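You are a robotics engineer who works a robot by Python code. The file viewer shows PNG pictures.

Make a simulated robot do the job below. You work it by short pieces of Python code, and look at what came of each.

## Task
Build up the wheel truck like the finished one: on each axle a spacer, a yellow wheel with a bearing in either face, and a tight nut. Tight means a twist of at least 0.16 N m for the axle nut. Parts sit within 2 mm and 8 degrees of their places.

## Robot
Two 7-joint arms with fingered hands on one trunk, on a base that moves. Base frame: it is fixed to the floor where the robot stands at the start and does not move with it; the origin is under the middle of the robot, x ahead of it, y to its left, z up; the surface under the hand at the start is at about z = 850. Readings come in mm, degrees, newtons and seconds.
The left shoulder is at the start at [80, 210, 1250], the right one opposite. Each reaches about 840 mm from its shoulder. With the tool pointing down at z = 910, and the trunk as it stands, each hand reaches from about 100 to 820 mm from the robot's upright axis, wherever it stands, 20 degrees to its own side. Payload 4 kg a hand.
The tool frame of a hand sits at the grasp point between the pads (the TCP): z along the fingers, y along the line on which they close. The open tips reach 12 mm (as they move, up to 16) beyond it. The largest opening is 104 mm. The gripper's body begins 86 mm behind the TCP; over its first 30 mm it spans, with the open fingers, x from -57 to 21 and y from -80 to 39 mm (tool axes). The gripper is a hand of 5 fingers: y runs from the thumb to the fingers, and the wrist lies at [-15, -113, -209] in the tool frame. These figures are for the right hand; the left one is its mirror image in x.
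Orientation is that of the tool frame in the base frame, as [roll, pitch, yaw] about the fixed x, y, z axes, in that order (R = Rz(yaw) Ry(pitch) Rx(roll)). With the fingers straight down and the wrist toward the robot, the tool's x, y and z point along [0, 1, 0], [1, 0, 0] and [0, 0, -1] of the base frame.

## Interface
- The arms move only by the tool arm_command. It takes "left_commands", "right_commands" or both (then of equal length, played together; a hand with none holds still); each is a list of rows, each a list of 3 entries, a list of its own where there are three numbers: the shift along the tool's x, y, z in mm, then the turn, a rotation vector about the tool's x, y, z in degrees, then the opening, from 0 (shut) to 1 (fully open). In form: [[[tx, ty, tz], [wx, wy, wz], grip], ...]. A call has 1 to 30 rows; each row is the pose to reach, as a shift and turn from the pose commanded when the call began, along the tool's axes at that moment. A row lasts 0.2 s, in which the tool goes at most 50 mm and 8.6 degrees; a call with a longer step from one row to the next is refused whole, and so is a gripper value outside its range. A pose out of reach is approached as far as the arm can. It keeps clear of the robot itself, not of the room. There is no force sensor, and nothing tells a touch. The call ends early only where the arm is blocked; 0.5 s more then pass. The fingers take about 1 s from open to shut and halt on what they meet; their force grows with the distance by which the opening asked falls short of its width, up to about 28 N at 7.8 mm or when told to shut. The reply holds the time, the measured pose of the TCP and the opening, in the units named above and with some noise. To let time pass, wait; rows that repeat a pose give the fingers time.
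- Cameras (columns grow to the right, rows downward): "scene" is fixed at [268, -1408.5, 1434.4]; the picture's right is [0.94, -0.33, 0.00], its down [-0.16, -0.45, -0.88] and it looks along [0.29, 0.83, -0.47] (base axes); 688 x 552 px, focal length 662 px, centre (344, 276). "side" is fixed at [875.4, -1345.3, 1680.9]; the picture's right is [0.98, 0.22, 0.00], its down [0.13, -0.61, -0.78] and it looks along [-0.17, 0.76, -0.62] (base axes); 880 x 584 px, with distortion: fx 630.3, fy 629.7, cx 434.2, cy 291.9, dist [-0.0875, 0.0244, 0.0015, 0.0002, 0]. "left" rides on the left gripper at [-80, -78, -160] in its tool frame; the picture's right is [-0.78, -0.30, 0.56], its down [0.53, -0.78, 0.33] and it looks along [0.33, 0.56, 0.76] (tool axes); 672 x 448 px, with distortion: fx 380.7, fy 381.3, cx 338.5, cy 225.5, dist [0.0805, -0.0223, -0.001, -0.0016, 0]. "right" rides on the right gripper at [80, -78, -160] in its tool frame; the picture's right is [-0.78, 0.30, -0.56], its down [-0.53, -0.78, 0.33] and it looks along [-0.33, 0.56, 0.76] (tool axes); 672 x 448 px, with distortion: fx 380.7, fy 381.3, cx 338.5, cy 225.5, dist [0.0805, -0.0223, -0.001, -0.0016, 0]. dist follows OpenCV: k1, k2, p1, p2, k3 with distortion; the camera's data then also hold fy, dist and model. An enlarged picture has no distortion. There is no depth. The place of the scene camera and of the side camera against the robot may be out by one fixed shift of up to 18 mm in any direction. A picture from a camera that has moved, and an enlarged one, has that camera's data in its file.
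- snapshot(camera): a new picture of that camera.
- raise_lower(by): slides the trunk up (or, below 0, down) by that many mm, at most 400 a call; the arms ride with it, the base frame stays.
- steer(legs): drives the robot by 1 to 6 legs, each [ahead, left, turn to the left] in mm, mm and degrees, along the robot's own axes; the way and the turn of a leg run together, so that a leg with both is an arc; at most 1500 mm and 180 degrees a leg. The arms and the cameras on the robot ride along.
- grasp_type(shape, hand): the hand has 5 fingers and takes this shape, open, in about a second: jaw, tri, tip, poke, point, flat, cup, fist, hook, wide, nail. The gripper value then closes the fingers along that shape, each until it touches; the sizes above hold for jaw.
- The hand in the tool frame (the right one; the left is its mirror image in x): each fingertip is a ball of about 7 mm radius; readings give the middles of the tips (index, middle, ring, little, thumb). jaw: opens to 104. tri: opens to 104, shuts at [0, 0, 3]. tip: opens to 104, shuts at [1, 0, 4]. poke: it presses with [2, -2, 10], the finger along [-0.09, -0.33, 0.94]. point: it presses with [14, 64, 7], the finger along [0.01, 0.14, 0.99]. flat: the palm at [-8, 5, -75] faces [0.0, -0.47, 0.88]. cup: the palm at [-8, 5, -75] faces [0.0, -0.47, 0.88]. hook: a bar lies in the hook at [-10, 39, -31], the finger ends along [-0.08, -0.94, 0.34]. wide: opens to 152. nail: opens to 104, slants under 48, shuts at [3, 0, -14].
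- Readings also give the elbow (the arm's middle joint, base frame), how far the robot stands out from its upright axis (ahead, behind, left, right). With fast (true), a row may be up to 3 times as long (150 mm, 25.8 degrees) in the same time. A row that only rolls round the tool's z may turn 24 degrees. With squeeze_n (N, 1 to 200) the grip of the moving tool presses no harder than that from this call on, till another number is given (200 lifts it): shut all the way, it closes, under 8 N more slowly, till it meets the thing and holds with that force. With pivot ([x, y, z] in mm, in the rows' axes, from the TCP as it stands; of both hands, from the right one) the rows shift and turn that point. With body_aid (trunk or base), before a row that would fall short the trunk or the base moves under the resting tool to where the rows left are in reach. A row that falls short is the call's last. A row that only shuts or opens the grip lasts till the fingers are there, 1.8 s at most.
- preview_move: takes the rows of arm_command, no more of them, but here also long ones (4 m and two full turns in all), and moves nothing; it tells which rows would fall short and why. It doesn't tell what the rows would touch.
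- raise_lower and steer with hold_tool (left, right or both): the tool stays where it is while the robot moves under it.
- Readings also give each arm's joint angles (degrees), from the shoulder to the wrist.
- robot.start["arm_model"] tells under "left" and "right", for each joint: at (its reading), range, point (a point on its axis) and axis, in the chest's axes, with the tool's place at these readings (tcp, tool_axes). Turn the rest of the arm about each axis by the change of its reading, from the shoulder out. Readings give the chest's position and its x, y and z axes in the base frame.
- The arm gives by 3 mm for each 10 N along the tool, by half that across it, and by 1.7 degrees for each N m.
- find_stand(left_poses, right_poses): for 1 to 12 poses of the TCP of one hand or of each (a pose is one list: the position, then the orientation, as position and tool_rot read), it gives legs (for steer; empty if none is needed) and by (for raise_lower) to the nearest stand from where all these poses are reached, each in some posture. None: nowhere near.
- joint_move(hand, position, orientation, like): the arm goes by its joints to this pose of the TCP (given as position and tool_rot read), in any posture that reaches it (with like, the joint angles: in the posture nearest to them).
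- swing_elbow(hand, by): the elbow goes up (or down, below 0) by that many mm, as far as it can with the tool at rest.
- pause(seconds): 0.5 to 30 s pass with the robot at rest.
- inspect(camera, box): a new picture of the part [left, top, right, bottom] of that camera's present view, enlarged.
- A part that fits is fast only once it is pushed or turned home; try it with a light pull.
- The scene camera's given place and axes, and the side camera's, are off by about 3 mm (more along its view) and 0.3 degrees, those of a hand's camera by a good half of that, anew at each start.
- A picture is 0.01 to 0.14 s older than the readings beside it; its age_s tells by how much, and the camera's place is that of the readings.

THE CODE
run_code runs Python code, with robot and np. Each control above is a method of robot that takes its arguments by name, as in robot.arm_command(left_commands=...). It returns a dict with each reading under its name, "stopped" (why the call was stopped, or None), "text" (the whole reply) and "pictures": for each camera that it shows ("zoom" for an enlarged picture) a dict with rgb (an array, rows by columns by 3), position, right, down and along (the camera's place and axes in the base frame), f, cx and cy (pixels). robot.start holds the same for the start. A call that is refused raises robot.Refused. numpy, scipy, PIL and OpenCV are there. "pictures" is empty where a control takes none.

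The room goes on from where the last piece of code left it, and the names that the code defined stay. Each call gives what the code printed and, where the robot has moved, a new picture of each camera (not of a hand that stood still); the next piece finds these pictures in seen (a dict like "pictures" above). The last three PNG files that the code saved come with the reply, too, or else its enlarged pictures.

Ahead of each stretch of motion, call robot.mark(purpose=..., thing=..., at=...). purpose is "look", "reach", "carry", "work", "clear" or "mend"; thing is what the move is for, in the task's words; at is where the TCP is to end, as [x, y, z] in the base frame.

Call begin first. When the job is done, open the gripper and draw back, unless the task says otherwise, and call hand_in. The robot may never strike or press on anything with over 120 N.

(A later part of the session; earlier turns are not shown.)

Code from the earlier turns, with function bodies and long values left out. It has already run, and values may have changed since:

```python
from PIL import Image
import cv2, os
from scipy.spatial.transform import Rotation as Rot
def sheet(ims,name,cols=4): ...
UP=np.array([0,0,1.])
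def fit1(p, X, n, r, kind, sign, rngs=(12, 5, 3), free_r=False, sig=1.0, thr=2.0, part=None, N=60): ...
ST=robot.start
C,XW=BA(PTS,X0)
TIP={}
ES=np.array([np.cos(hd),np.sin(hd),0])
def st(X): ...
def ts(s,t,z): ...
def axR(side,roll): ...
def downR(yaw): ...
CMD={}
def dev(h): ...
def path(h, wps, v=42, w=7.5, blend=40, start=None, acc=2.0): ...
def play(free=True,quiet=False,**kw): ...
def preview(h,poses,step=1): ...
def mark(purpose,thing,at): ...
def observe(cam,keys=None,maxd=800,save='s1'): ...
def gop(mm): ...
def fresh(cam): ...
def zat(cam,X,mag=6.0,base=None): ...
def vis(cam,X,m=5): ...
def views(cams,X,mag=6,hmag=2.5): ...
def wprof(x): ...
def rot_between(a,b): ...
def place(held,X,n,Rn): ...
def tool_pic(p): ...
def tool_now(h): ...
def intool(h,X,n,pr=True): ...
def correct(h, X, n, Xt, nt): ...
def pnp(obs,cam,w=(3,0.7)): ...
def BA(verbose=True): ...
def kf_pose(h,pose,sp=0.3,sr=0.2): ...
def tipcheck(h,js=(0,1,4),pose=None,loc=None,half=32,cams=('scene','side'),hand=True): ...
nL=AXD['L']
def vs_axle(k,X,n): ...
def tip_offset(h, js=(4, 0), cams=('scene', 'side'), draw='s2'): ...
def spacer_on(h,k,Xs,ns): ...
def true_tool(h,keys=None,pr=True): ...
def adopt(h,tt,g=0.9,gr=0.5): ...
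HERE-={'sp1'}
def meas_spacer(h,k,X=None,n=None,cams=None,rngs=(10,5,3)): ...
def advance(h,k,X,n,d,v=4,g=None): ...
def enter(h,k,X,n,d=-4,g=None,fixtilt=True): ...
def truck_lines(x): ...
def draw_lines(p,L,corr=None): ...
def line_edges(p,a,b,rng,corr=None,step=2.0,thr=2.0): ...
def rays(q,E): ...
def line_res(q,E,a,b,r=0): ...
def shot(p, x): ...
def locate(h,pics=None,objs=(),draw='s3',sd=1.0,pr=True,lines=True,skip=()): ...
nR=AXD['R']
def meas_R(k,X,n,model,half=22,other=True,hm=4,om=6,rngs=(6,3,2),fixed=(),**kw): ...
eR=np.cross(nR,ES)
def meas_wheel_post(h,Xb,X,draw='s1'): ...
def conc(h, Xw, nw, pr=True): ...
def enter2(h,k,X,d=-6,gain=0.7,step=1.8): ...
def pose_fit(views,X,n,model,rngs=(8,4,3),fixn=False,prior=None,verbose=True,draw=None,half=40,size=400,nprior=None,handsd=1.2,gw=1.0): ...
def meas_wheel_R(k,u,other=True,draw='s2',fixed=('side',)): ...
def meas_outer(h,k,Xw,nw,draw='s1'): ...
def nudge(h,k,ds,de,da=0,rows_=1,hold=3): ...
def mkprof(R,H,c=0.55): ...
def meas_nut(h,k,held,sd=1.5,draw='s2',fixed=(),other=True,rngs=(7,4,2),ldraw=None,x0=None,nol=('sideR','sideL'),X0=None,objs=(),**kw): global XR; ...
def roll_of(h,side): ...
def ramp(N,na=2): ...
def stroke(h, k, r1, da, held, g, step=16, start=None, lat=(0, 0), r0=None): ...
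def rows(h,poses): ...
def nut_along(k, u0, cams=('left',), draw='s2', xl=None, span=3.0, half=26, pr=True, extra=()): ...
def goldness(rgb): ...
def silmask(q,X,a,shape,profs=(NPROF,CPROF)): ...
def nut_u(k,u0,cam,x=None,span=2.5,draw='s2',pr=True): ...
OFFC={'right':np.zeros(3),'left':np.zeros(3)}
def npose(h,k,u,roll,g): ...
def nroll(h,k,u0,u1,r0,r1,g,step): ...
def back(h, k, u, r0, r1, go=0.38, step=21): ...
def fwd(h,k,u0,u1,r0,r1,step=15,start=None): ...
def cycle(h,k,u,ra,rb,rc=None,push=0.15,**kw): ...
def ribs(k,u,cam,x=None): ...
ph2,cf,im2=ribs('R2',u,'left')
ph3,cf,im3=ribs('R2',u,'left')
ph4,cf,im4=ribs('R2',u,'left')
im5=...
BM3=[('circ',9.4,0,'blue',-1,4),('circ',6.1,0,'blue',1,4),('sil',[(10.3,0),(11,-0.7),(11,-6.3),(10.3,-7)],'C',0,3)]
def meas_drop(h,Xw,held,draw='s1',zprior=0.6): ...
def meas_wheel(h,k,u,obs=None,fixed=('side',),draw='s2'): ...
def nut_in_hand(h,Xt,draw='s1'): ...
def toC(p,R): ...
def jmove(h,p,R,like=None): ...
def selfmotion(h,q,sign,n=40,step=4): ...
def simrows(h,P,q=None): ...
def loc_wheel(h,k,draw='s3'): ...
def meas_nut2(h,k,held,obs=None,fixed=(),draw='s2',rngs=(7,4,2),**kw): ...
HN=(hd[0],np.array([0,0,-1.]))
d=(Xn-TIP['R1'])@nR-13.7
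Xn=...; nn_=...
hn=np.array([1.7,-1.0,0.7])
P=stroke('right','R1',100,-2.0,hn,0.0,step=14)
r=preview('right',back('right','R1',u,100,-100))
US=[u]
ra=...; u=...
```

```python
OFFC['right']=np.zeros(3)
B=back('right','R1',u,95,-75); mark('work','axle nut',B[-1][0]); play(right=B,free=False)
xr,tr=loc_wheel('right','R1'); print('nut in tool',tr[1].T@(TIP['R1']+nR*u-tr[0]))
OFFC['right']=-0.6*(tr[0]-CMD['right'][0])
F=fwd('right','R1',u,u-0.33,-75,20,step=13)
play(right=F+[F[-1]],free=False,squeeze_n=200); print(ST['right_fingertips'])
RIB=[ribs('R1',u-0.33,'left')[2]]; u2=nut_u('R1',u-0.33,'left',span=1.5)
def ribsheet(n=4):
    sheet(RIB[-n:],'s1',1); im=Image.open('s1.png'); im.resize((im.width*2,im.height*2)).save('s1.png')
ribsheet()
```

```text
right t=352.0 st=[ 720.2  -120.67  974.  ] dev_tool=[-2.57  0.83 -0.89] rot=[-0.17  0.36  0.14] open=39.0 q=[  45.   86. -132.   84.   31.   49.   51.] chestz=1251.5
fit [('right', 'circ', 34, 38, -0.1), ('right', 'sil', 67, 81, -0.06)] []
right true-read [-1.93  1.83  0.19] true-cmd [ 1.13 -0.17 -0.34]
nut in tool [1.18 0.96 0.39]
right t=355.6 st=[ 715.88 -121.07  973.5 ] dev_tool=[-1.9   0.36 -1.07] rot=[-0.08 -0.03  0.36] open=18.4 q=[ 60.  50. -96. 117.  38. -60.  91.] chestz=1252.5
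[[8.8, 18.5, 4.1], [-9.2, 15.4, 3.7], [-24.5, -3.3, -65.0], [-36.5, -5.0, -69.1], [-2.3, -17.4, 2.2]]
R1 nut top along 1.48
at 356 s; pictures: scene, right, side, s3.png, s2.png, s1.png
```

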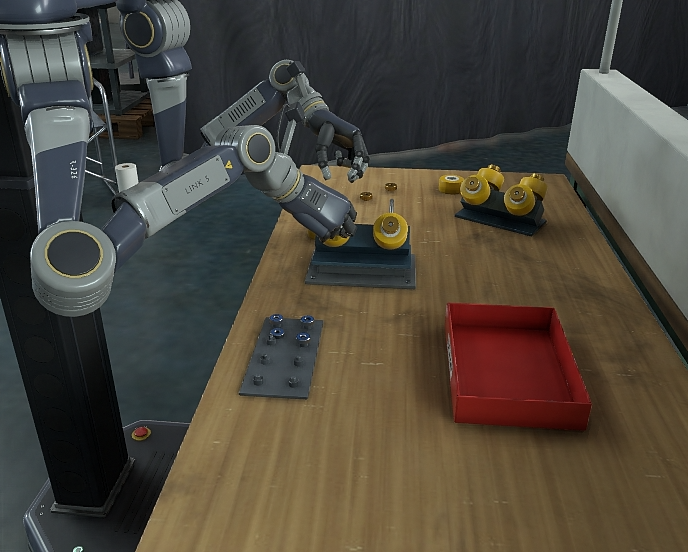

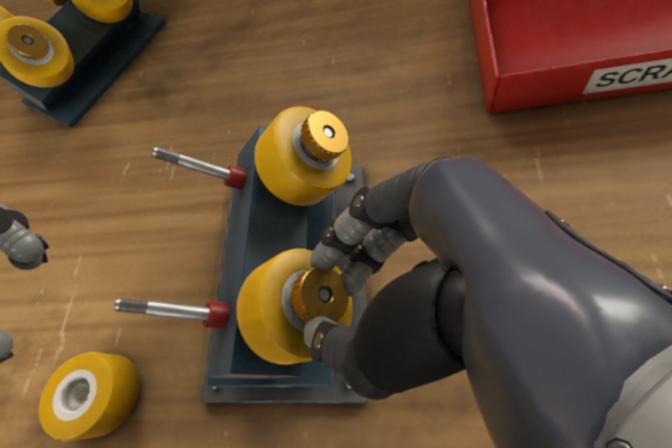

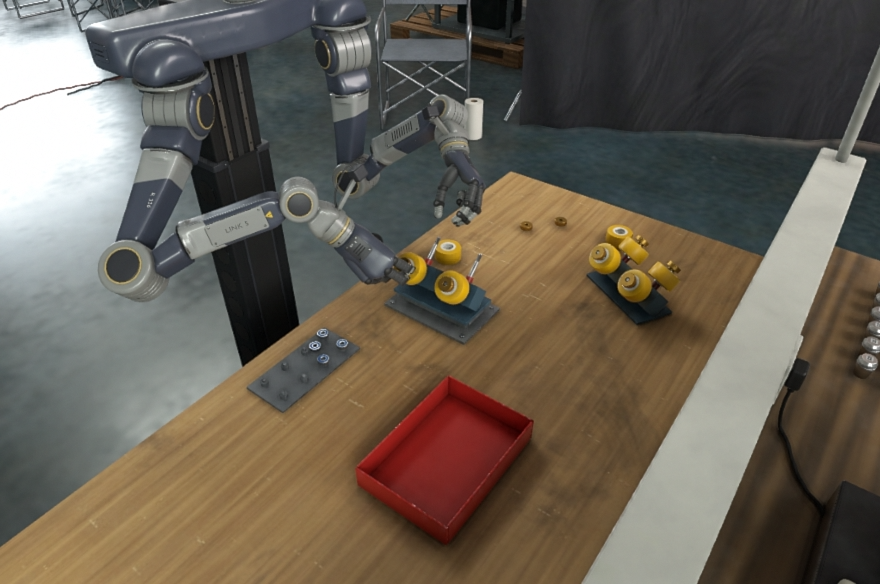

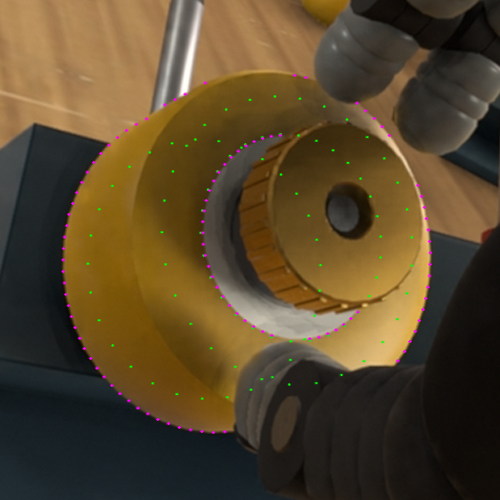

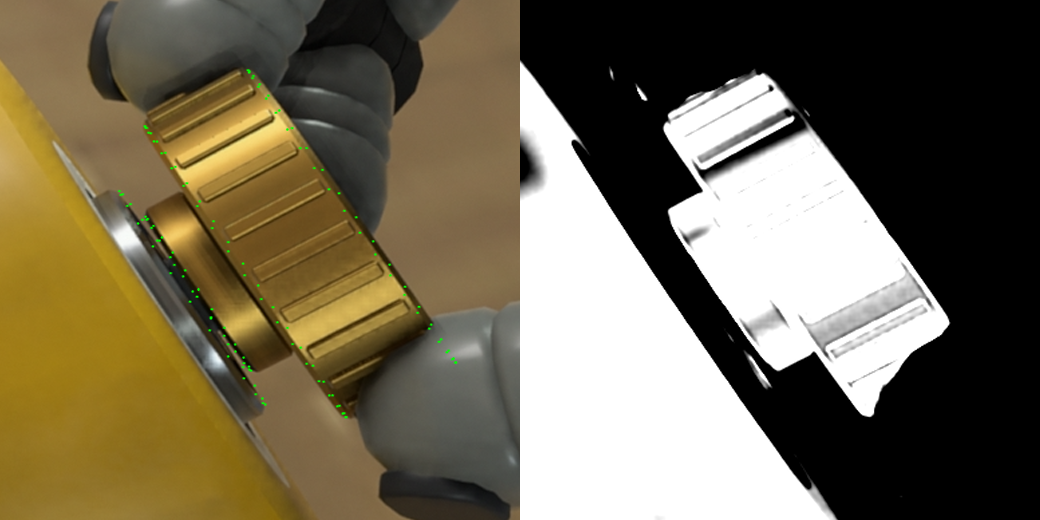

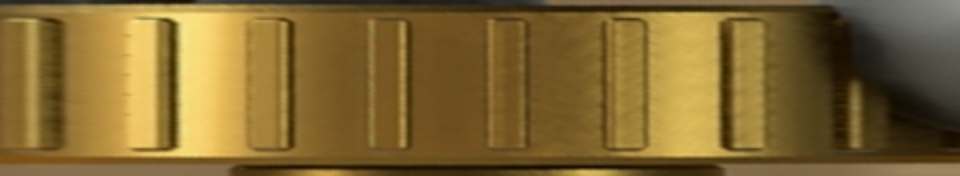

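```python
def ribfeat(im):
    L=np.log(im[...,0].astype(np.float32)+8); d=L-cv2.GaussianBlur(L,(0,0),3.0)
    ok=(cv2.GaussianBlur(goldness(im),(0,0),2)[20:70].mean(0)>0.55).astype(np.float32); ok=cv2.erode(ok[None],np.ones((1,15)))[0]
    f=np.sqrt(np.abs(d[8:80]).mean(0)); f=f-cv2.GaussianBlur((f*ok)[None],(0,0),30)[0]/(cv2.GaussianBlur(ok[None],(0,0),30)[0]+1e-3)
    return f*ok,ok
def ribshift(a,b,sgn=-1):
    fa,oa=ribfeat(a); fb,ob=ribfeat(b); sh=np.arange(-4,56); sc=[]
    for s in sh:
        x=np.roll(fa,sgn*s); m=np.roll(oa,sgn*s)*ob; m[:60]=0; m[-60:]=0
        sc.append((x*fb*m).sum()/np.sqrt((x*x*m).sum()*(fb*fb*m).sum()+1e-9))
    i=int(np.argmax(sc)); return sh[i]*0.25,sc[i]
print('check',ribshift(im2,im3),ribshift(im3,im4),ribshift(im4,im5))
def tighten(h,k,u,r,cam,rmax,step=12,x=None):
    while r+step<=rmax:
        F=nroll(h,k,u,u,r,r+step,0.0,6)[1:]; play(**{h:F},free=False,quiet=True); r+=step
        RIB.append(ribs(k,u,cam,x)[2]); s,c=ribshift(RIB[-2],RIB[-1]); T=ST[h+'_fingertips']
        print('roll',r,'nut followed',s,round(c,2),'tips',T[0],T[1],T[4],'dev',CMD[h][1].T@dev(h)[0])
        if s<0.45*step or c<0.5 or T[4][1]>-15.5: break
    ribsheet(); return r
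u=1.43; roll=tighten('right','R1',u,20,'left',92)
```

```text
check (np.float64(7.25), np.float32(0.77626556)) (np.float64(0.0), np.float32(0.97548467)) (np.float64(-0.25), np.float32(0.9818942))
roll 32 nut followed 9.25 0.89 tips [8.8, 18.5, 4.1] [-9.2, 15.4, 3.7] [-2.9, -16.5, 1.7] dev [-1.61  0.34  0.3 ]
roll 44 nut followed 7.0 0.88 tips [8.8, 18.5, 4.1] [-9.2, 15.4, 3.7] [-4.8, -15.5, 2.1] dev [-1.34  0.23  0.31]
roll 56 nut followed 4.0 0.88 tips [10.1, 17.5, 3.8] [-9.2, 15.4, 3.7] [-3.2, -16.8, 2.8] dev [ 0.33 -0.94  0.53]
at 358 s; pictures: scene, right, side, s1.png
```

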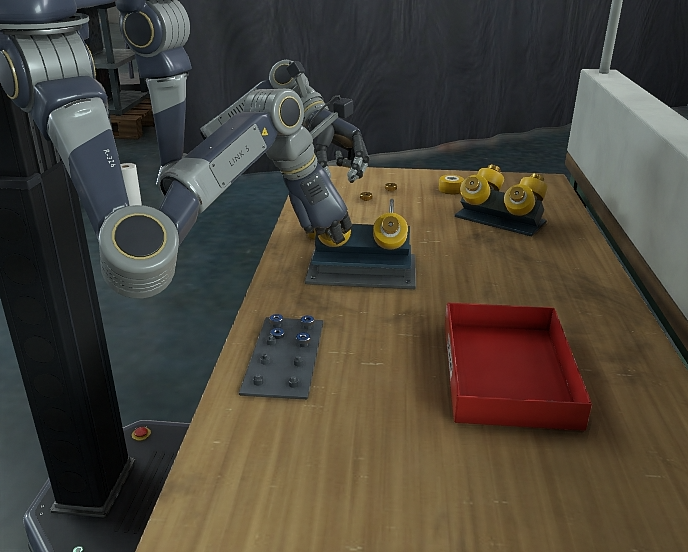

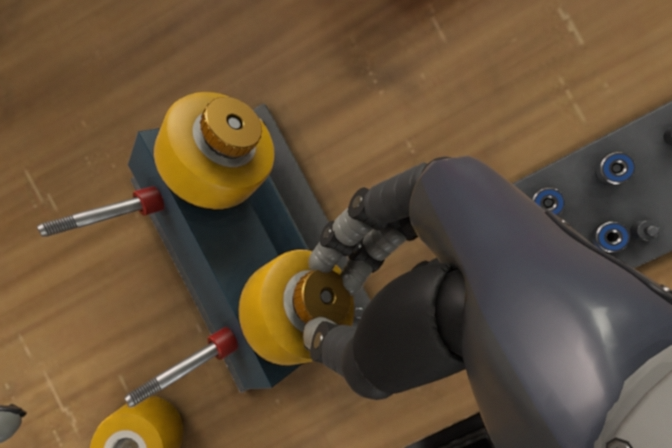

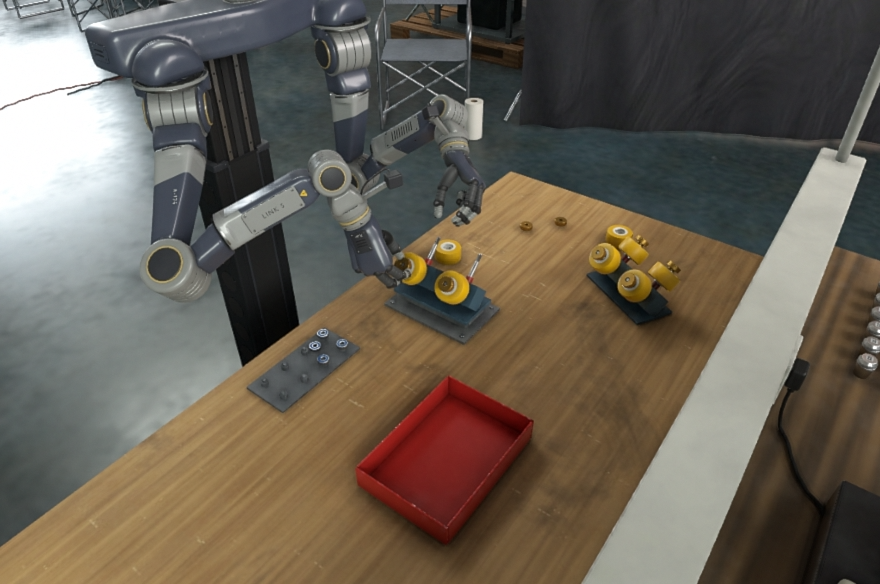

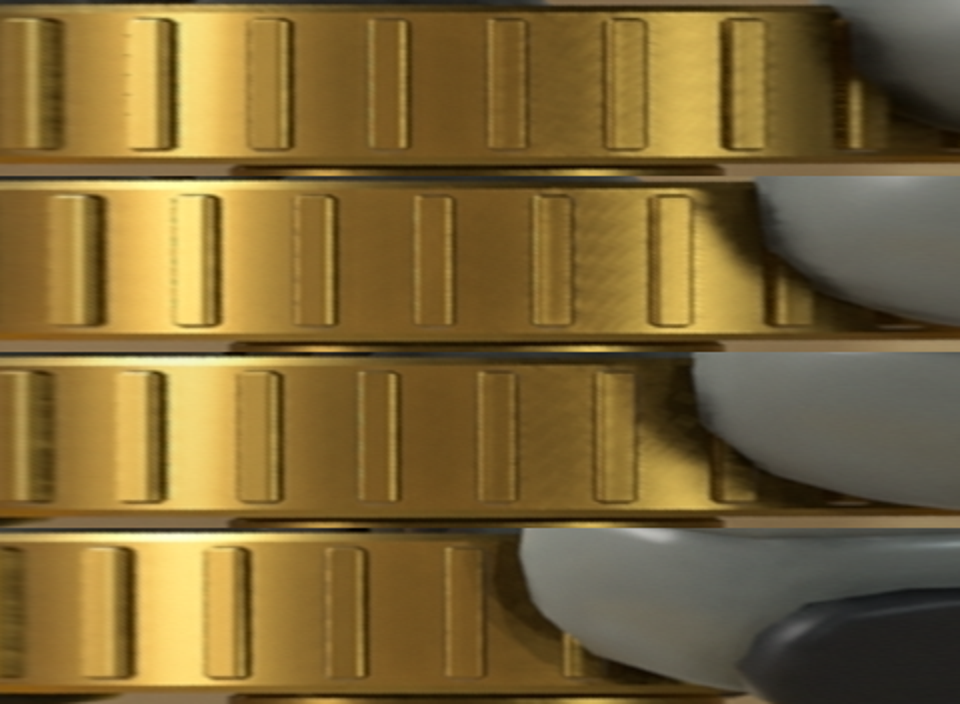

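```python
pr,Rr_=CMD['right']; PARK=(ts(700,-570,950),downR(-25))
PR0=[(pr,Rr_,0.38)]
PR=PR0+path('right',[(pr+nR*70,Rr_,0.38),(ts(700,-500,1000),PARK[1],0.4),(PARK[0],PARK[1],0.4)],blend=[30,60],start=PR0[-1])
r=preview('right',PR)
for q,err,el in simrows('right',PR)[::3]: print(np.round(q),round(err,1),np.round(el))
pl,Rl=CMD['left']; RB=downR(-20); gB=XW['b0']+[0,0,0.6]-RB[:,1]*0.8
PL=path('left',[(ts(690,20,1065),Rot.from_rotvec(Rot.from_matrix(RB@Rl.T).as_rotvec()*0.3).as_matrix()@Rl,0.32),(ts(648,-235,1030),RB,0.34),(gB+[0,0,70],RB,0.34),(gB+[0,0,24],RB,0.34)],blend=[40,60,25])
print(len(PR),len(PL))
for (p_,R_,g),(q,err,el) in list(zip(PL,simrows('left',PL)))[::2]: print(np.round(st(p_)),np.round(q),round(err,1),np.round(el))
```

```text
every row is in reach
right fingertips at the last pose, as now bent (base frame): [[424.0, -814.0, 946.0], [408.0, -827.0, 947.0], [384.0, -821.0, 1015.0], [374.0, -828.0, 1020.0], [392.0, -797.0, 947.0]]
[ 41.  53. -79. 110.  47. -89. 121.] 0.0 [ 511. -452. 1069.]
[ 49.  59. -73. 113.  57. -95. 113.] 0.0 [ 495. -486. 1092.]
[ 66.  65. -77. 115.  56. -94.  86.] 0.0 [ 433. -535. 1118.]
[ 82.  68. -82. 113.  51. -84.  59.] 0.0 [ 358. -558. 1137.]
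[ 95.  67. -87. 104.  49. -66.  34.] 0.0 [ 298. -553. 1133.]
15 13
[ 713.   30. 1014.] [-16.  11.  29. 119.  37. -91.  15.] 0.0 [386. 120. 953.]
[ 690.    6. 1058.] [ -19.   22.   21.  127.   23. -107.   16.] 0.0 [437. 102. 965.]
[ 674.  -75. 1052.] [ -31.   25.    6.  124.    3. -106.   23.] 0.0 [445.  79. 971.]
[ 661. -158. 1041.] [ -41.   32.   -5.  112.  -10. -106.   28.] 0.0 [459.  45. 987.]
[ 648. -235. 1013.] [ -49.   39.  -11.   95.  -16. -103.   34.] 0.0 [ 465.   11. 1004.]
[ 643. -272.  938.] [-52.  34. -13.  84. -18. -90.  41.] 0.0 [447.  21. 992.]
[ 642. -274.  895.] [-52.  31. -14.  80. -19. -84.  44.] 0.0 [438.  34. 983.]
at 358 s; pictures: scene, side
```

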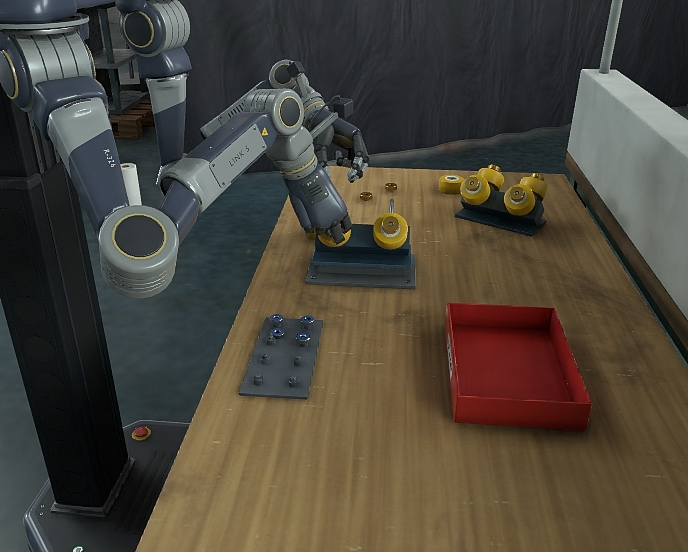

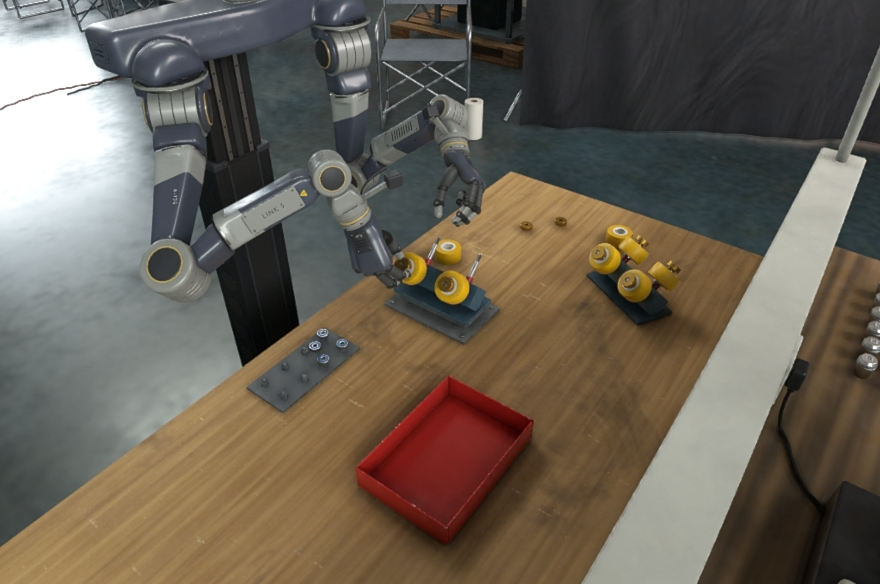

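```python
mark('clear','axle nut',PARK[0]); play(right=PR)
RIB.append(ribs('R1',u,'left')[2]); print('after release',ribshift(RIB[-2],RIB[-1])); print(nut_u('R1',1.4,'left',draw='s2'))
r=preview('left',PL+[(gB,RB,0.3)])
if 'every row' in r['text']:
    mark('reach','bearing',PL[-1][0]); play(left=PL+[PL[-1]])
    tl=true_tool('left',['b0','b1','b2','b3'])
```

```text
right t=363.2 st=[ 701.22 -568.69  951.9 ] dev_tool=[ 1.7   0.55 -1.9 ] rot=[ 0.2  -0.   -0.22] open=42.2 q=[ 96.  66. -88.  98.  50. -62.  28.] chestz=1253.1
after release (np.float64(0.25), np.float32(0.9317952))
R1 nut top along 1.45
1.4500000000000024
every row is in reach
left fingertips at the last pose, as now bent (base frame): [[483.0, -534.0, 868.0], [495.0, -522.0, 868.0], [486.0, -490.0, 927.0], [494.0, -481.0, 934.0], [457.0, -496.0, 869.0]]
left t=366.8 st=[ 642.11 -272.25  895.4 ] dev_tool=[ 1.57 -0.85 -0.14] rot=[-0.1   0.   -0.12] open=34.6 q=[-51.  30. -15.  82. -19. -84.  45.] chestz=1251.7
b0 [0.28 0.4  0.17]; b2 [0.3  0.47 0.09]; b3 [ 0.22  0.46 -0.01]; 
left true-cmd [-0.95  0.37 -0.97] [ 0.07 -0.03 -0.12] true-read [-0.87 -0.91 -1.12] sd [0.26 0.27 0.27] 3
at 367 s; pictures: scene, right, left, side, s2.png
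```

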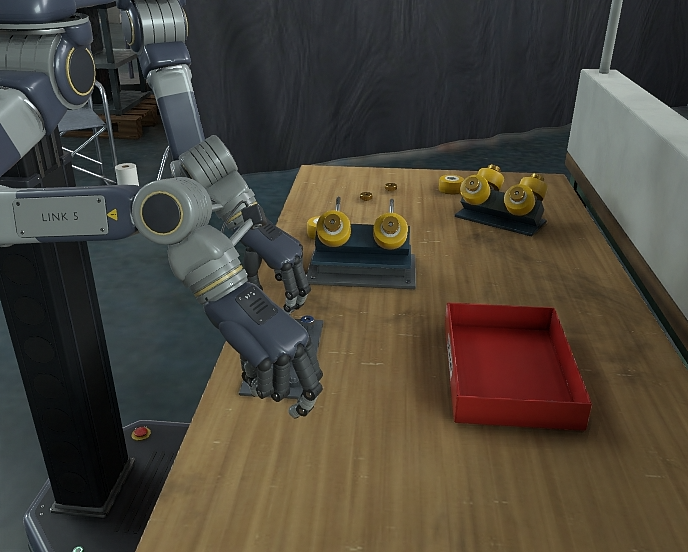

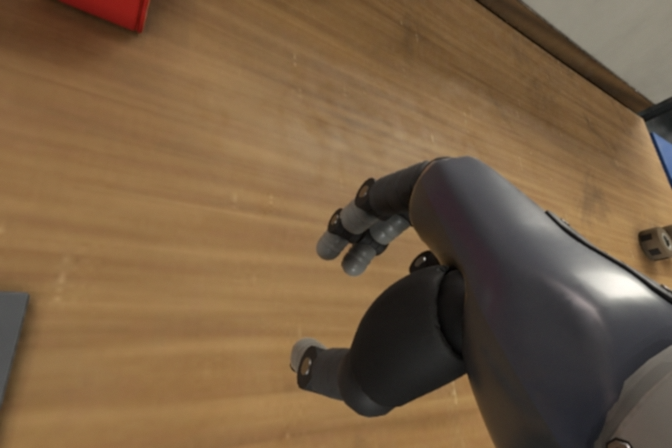

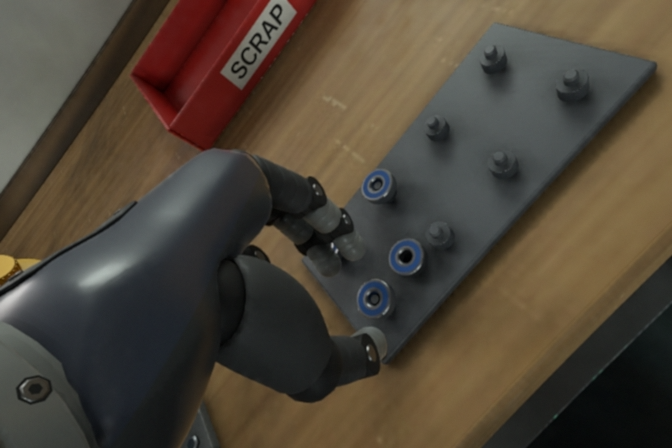

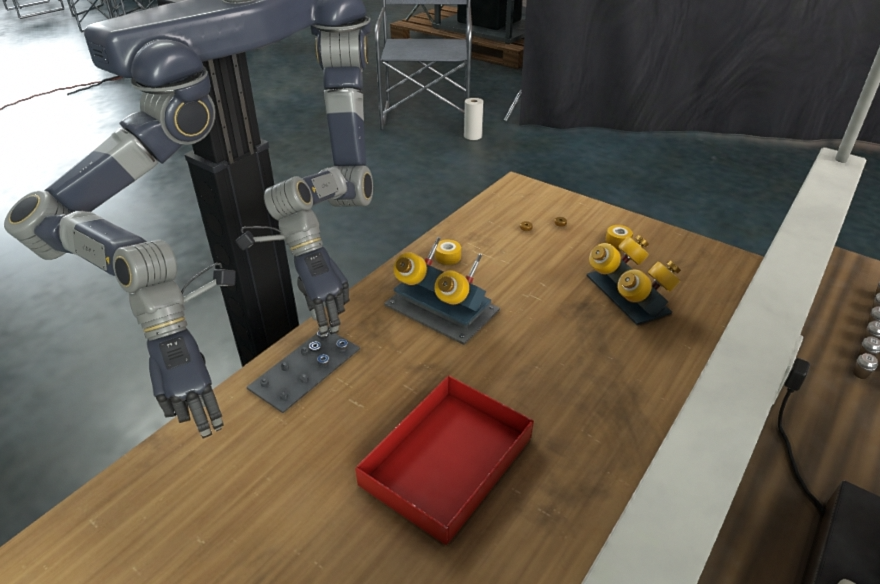

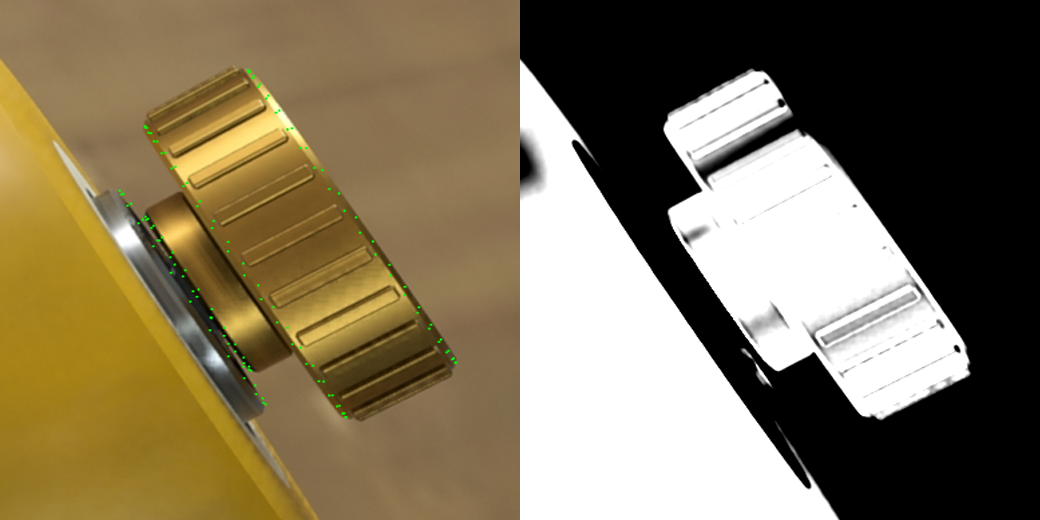

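```python
adopt('left',tl,g=0.8)
RB=downR(-5); gB=XW['b0']+[0,0,0.9]-RB[:,1]*0.8
P=path('left',[(gB+[0,0,10],RB,0.31),(gB,RB,0.30)],v=10,w=6,blend=4); r=preview('left',P)
if 'every row' in r['text']:
    mark('reach','bearing',gB); play(left=P,free=False); play(left=[(gB,RB,0.0)],squeeze_n=10,free=False); print(ST['left_fingertips'])
    HERE.discard('b0')
    z0=zat('left',XW['b0'],5); a,b=tool_pic(z0); z=shot(z0,np.zeros(6))
    F=fit1(z,XW['b0'],UP,9.4,'blue',-1,(25,10,4),True)
    Xs,ns=pose_fit([z],F['X'],UP,BM3,rngs=(6,4,2),gw=8,draw='s1',half=30,size=600,prior=UP*0.3); HB=(b.T@(Xs-a),b.T@ns); print(HB)
```

```text
every row is in reach
left fingertips at the last pose, as now bent (base frame): [[492.0, -534.0, 869.0], [499.0, -518.0, 869.0], [480.0, -489.0, 928.0], [485.0, -478.0, 935.0], [453.0, -501.0, 870.0]]
left t=368.3 st=[ 643.17 -273.63  872.8 ] dev_tool=[ 0.67  0.79 -1.23] rot=[ 0.1   0.4  -0.02] open=32.2 q=[-55.  32. -14.  73. -26. -88.  62.] chestz=1251.7
left t=369.8 st=[ 643.   -273.49  872.8 ] dev_tool=[ 0.79  0.6  -1.23] rot=[ 0.1   0.4  -0.02] open=15.2 q=[-55.  32. -14.  73. -26. -88.  61.] chestz=1251.7
[[-9.3, 14.1, 3.4], [8.7, 12.8, 3.9], [24.9, -6.9, -59.5], [36.7, -7.9, -65.0], [0.1, -14.1, 1.6]]
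fit [('left', 'circ', 51, 53, -0.08), ('left', 'circ', 60, 60, -0.02), ('left', 'sil', 43, 74, -0.07)] []
(array([-1.57,  0.15,  0.19]), array([-0.04,  0.03, -1.  ]))
at 370 s; pictures: scene, left, side, s1.png
```

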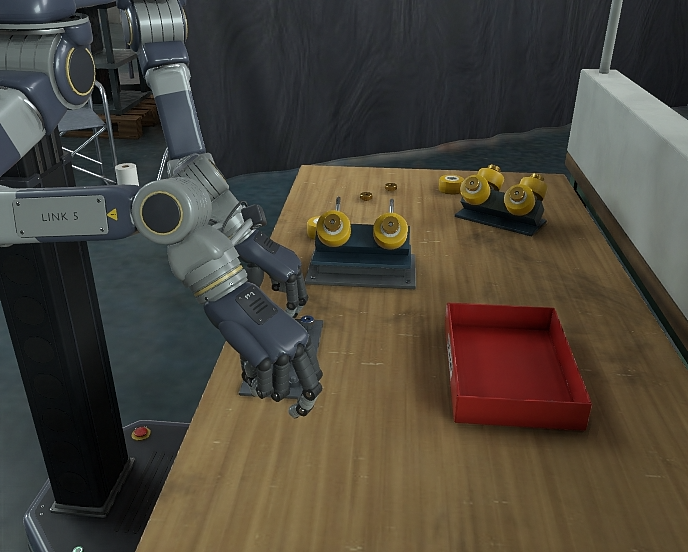

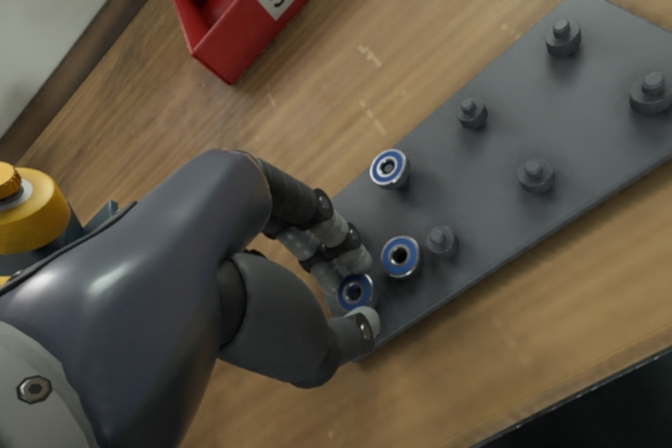

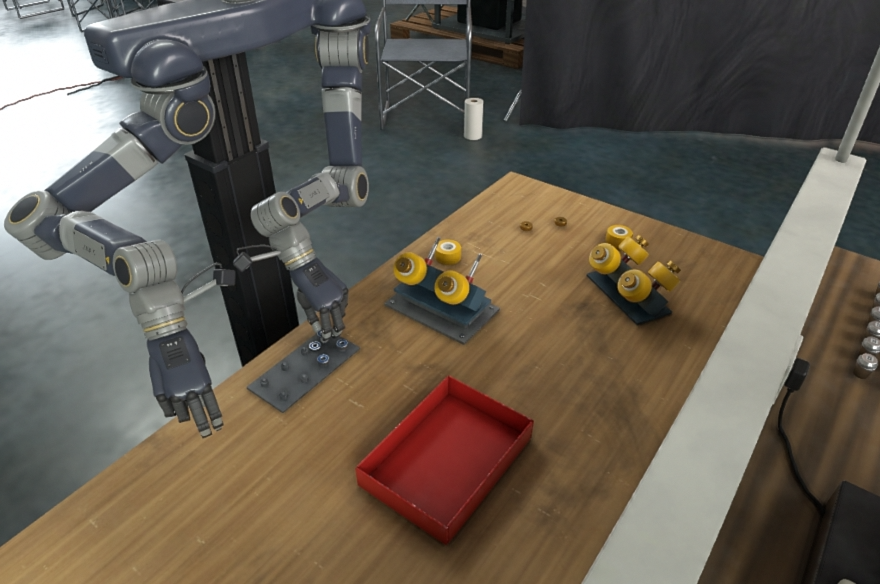

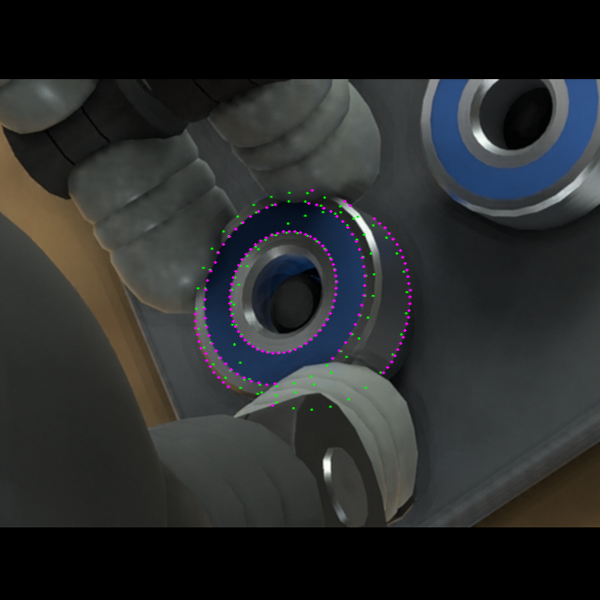

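```python
def slerpR(Ra,Rb,w): return Rot.from_rotvec(Rot.from_matrix(Rb@Ra.T).as_rotvec()*w).as_matrix()@Ra
def meas_L(k,X,n,model,half=25,rngs=(8,4,3),gw=5,hm=4,draw='s2',**kw):
    V=views(['scene','side','left'],X-n*3,hmag=hm); X,n=pose_fit(V,X,n,model,rngs=rngs,draw=draw,half=half,size=450,gw=gw,handsd=2.0,**kw)
    p,R=CMD['left']; print('vs cmd',R.T@(X-p),R.T@n); return X,n
HB=(np.array([-1.3,0.4,0.4]),np.array([0,0,-1.]))
pl,Rl=CMD['left']; ps,Rs=place(HB,TIP['L2']+nL*(7+7),nL,axR('L',0))
P=path('left',[(pl+[0,0,40],Rl,0),(ts(660,-235,1035),Rl,0),(ts(800,25,1062),slerpR(Rl,Rs,0.85),0),(ps+nL*42,Rs,0),(ps,Rs,0)],blend=[20,70,40,22])
for p_,R_,g in P[::2]: print(np.round(st(p_)),end=' ')
r=preview('left',P)
if 'every row' in r['text']:
    mark('carry','inner bearing to the far left axle',ps); play(left=P+[P[-1]])
    p,R=CMD['left']; Xb,nb=meas_L('L2',p+R@HB[0],R@HB[1],BM3,rngs=(12,6,3)); vs_axle('L2',Xb-nb*7,nb)
```

```text
[ 642. -274.  882.] [ 648. -261.  952.] [ 666. -224. 1022.] [ 703. -154. 1043.] [ 743.  -82. 1051.] [ 782.   -9. 1058.] [ 815.   35. 1013.] [817.  10. 982.] every row is in reach
left fingertips at the last pose, as now bent (base frame): [[760.0, -340.0, 987.0], [764.0, -328.0, 975.0], [769.0, -269.0, 1009.0], [773.0, -258.0, 1004.0], [736.0, -321.0, 982.0]]
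left t=373.4 st=[817.55  10.52 983.9 ] dev_tool=[-1.58  0.28 -1.71] rot=[-0.07  0.2   0.13] open=15.7 q=[-16.  24.  28.  95.  33. -82.   9.] chestz=1250.9
fit [('scene', 'sil', 68, 85, -0.08), ('side', 'sil', 50, 69, -0.06), ('left', 'circ', 39, 43, -0.1), ('left', 'circ', 60, 60, 0.02), ('left', 'sil', 40, 79, -0.1)] [[0.89 0.35 0.24]]
vs cmd [-1.36 -0.02  2.5 ] [-0.    0.03 -1.  ]
L2 off s,e,along [-0.6  -0.7   5.53] tilt [ 1.78 -0.33]
at 373 s; pictures: scene, left, side, s2.png
```

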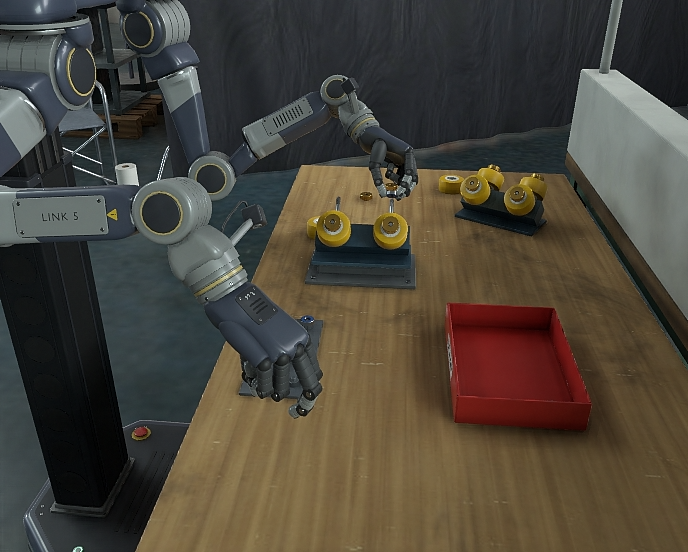

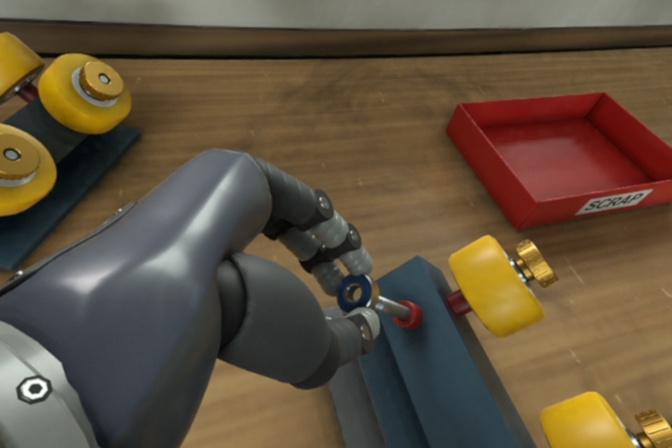

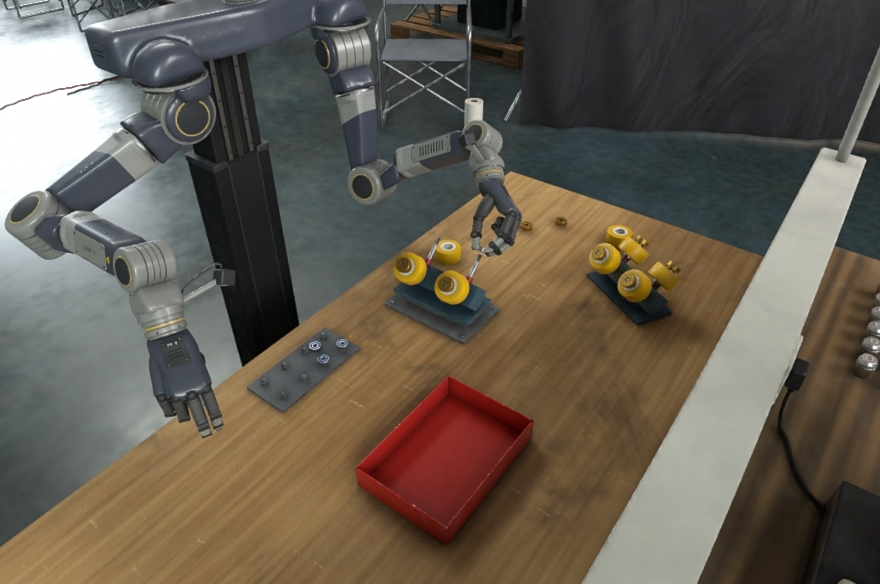

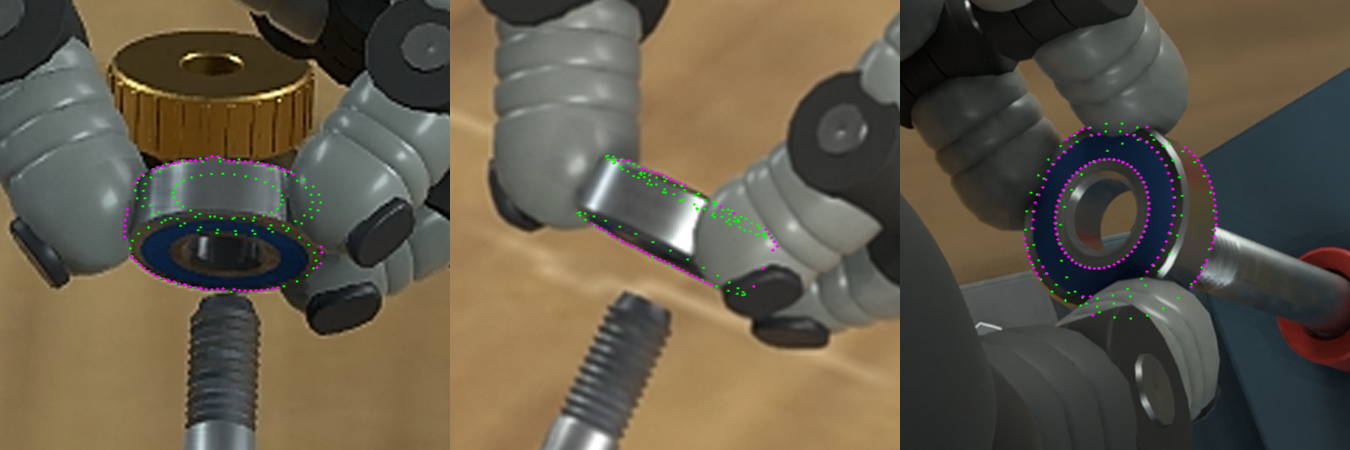

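```python
BM4=BM3+[('under',9.4,-7,'blue',-1,4),('under',6.1,-7,'blue',1,4)]
eL=np.cross(nL,ES); print(st(eL))
P=advance('left','L2',Xb-nb*7,nb,1.5); mark('carry','inner bearing onto the far left axle',P[-1][0]); play(left=P+[P[-1]],free=False)
Xb,nb=meas_L('L2',TIP['L2']+nL*8.5,nL,BM4); vs_axle('L2',Xb-nb*7,nb)
xl,tl=locate('left',draw='s3',skip=['L2'])
X2,n2=pose_fit(views(['scene','side'],Xb)+[shot(zat('left',Xb,4),xl)],Xb,nb,BM4,rngs=(4,3),gw=5); vs_axle('L2',X2-n2*7,n2)
```

```text
[ 0.    0.71 -0.71]
left t=374.1 st=[818.15   8.93 981.1 ] dev_tool=[-0.81  0.59 -1.99] rot=[ 0.28  0.08 -0.22] open=15.7 q=[-17.  23.  28.  96.  33. -79.   9.] chestz=1250.9
fit [('scene', 'sil', 67, 87, -0.08), ('scene', 'under', 55, 56, -0.09), ('scene', 'under', 60, 60, -0.02), ('side', 'sil', 51, 79, -0.08), ('left', 'circ', 36, 39, -0.09), ('left', 'circ', 60, 60, 0.02), ('left', 'sil', 39, 79, -0.1)] [[0.54 0.71 1.93]]
vs cmd [-1.79  0.16  0.13] [ 0.01  0.04 -1.  ]
L2 off s,e,along [ 0.08 -0.51  3.88] tilt [0.2  0.74]
left shot [ 0.8   0.37 -1.04  0.04  0.08 -0.06] sd [0.24 0.26 0.3 ] {'ridge': 27, 'sideR': 24, 'sideL': 14, 'endfR': 13, 'endfL': 11, 'L2': 26} true-cmd [-0.34 -0.03  2.74]
fit [('scene', 'sil', 55, 84, -0.07), ('scene', 'under', 51, 56, -0.08), ('scene', 'under', 60, 60, -0.0), ('side', 'sil', 44, 68, -0.09), ('left', 'circ', 37, 46, -0.05), ('left', 'circ', 44, 60, 0.02), ('left', 'sil', 35, 82, -0.05)] []
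L2 off s,e,along [ 0.13 -1.24  3.63] tilt [0.74 0.25]
at 374 s; pictures: scene, side, s2.png, s3.png
```

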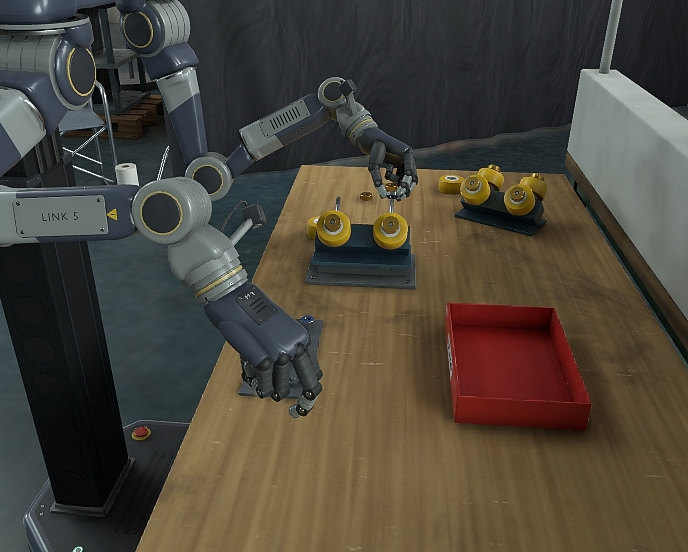

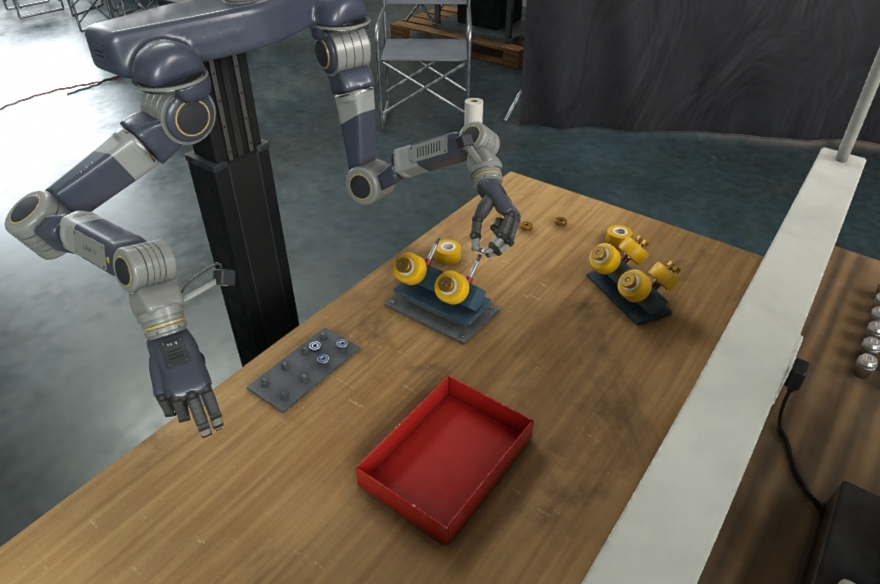

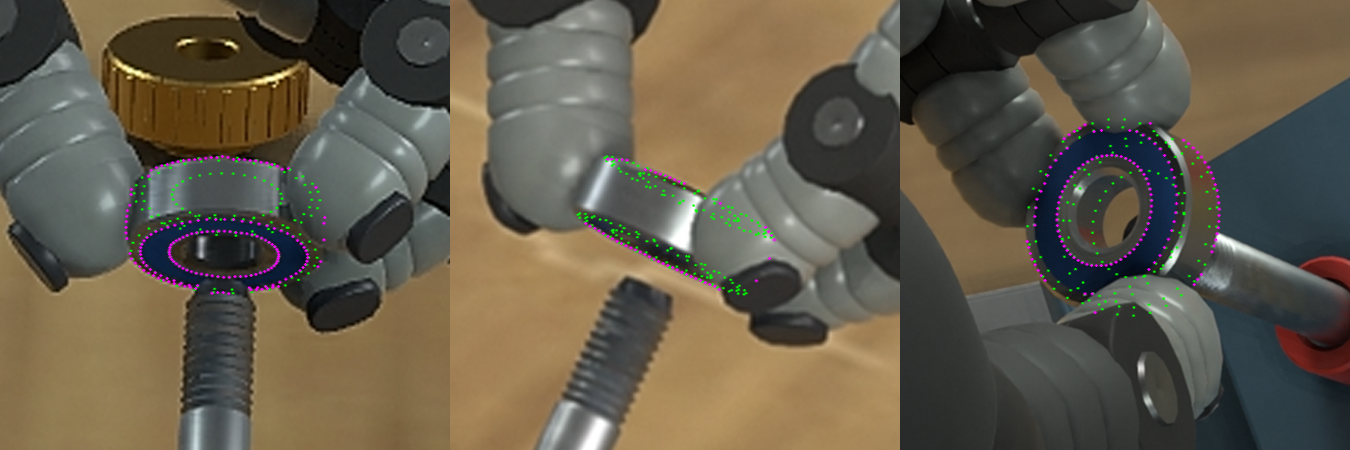

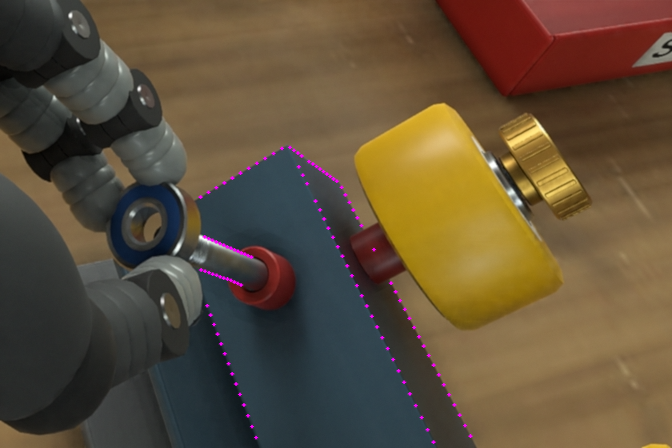

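```python
nudge('left','L2',0.0,0.7,-2.4,rows_=2,hold=1)
Xb,nb=meas_L('L2',TIP['L2']+nL*8.4,nL,BM4); d=vs_axle('L2',Xb-nb*7,nb); v=Xb-nb*7-TIP['L2']; lat=np.linalg.norm(v-nL*d)
if lat<1.0 and d<2.6:
    P=enter2('left','L2',Xb-nb*7); mark('carry','inner bearing onto the far left axle',CMD['left'][0]-nL*49); play(left=P,free=False)
    Xb,nb=meas_L('L2',TIP['L2']+nL*1.0,nL,BM4); d=vs_axle('L2',Xb-nb*7,nb)
    if d<-4 and nb@nL>np.cos(np.radians(6)):
        pl,Rl=CMD['left']; P=path('left',[(pl-nL*(48+d),Rl,0)],v=12); P+=[(P[-1][0],Rl,0.31)]; play(left=P,free=False)
        Xb,nb=meas_L('L2',TIP['L2']-nL*41.7,nL,BM3,half=30); vs_axle('L2',Xb-nb*7,nb)
```

```text
left t=374.8 st=[818.21   5.88 978.7 ] dev_tool=[-1.96  0.61 -0.54] rot=[ 0.32  0.18 -0.08] open=13.6 q=[-17.  22.  28.  96.  33. -79.   9.] chestz=1250.9
fit [('scene', 'sil', 62, 85, -0.13), ('scene', 'under', 52, 52, -0.08), ('scene', 'under', 48, 48, -0.01), ('side', 'sil', 42, 81, -0.08), ('left', 'circ', 36, 44, -0.09), ('left', 'circ', 60, 60, 0.01), ('left', 'sil', 41, 70, -0.1)] [[-0.61  0.23 -0.2 ]]
vs cmd [-1.89  0.09  0.74] [-0. -0. -1.]
L2 off s,e,along [0.28 0.16 0.87] tilt [-1.85  0.16]
left t=376.3 st=[817.76   2.5  973.9 ] dev_tool=[-0.85  0.38 -1.63] rot=[ 0.42  0.08 -0.08] open=15.0 q=[-18.  22.  28.  96.  33. -78.   9.] chestz=1250.9
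fit [('scene', 'sil', 37, 82, -0.11), ('scene', 'under', 53, 53, -0.08), ('scene', 'under', 48, 48, -0.02), ('side', 'sil', 42, 74, -0.09), ('left', 'circ', 40, 46, -0.1), ('left', 'circ', 60, 60, 0.02), ('left', 'sil', 40, 72, -0.1)] [[0.44 1.35 0.58]]
vs cmd [-1.57  0.14  0.56] [-0.    0.01 -1.  ]
L2 off s,e,along [ 0.05  0.38 -5.83] tilt [-1.27  0.05]
left t=378.9 st=[819.54 -28.28 945.2 ] dev_tool=[-2.32  2.17 -1.7 ] rot=[ 0.32  0.08 -0.08] open=33.3 q=[-22.  19.  26.  92.  32. -69.  10.] chestz=1250.9
fit [('scene', 'sil', 8, 19, -0.07), ('side', 'sil', 52, 87, -0.17), ('left', 'circ', 39, 44, -0.11), ('left', 'circ', 44, 44, -0.02), ('left', 'sil', 68, 84, -0.07)] [[-0.7   3.04  0.53]]
vs cmd [-3.07  2.03  1.08] [-0.05  0.06 -1.  ]
L2 off s,e,along [  1.63  -0.83 -48.45] tilt [ 1.41 -2.37]
at 379 s; pictures: scene, left, side, s2.png
```

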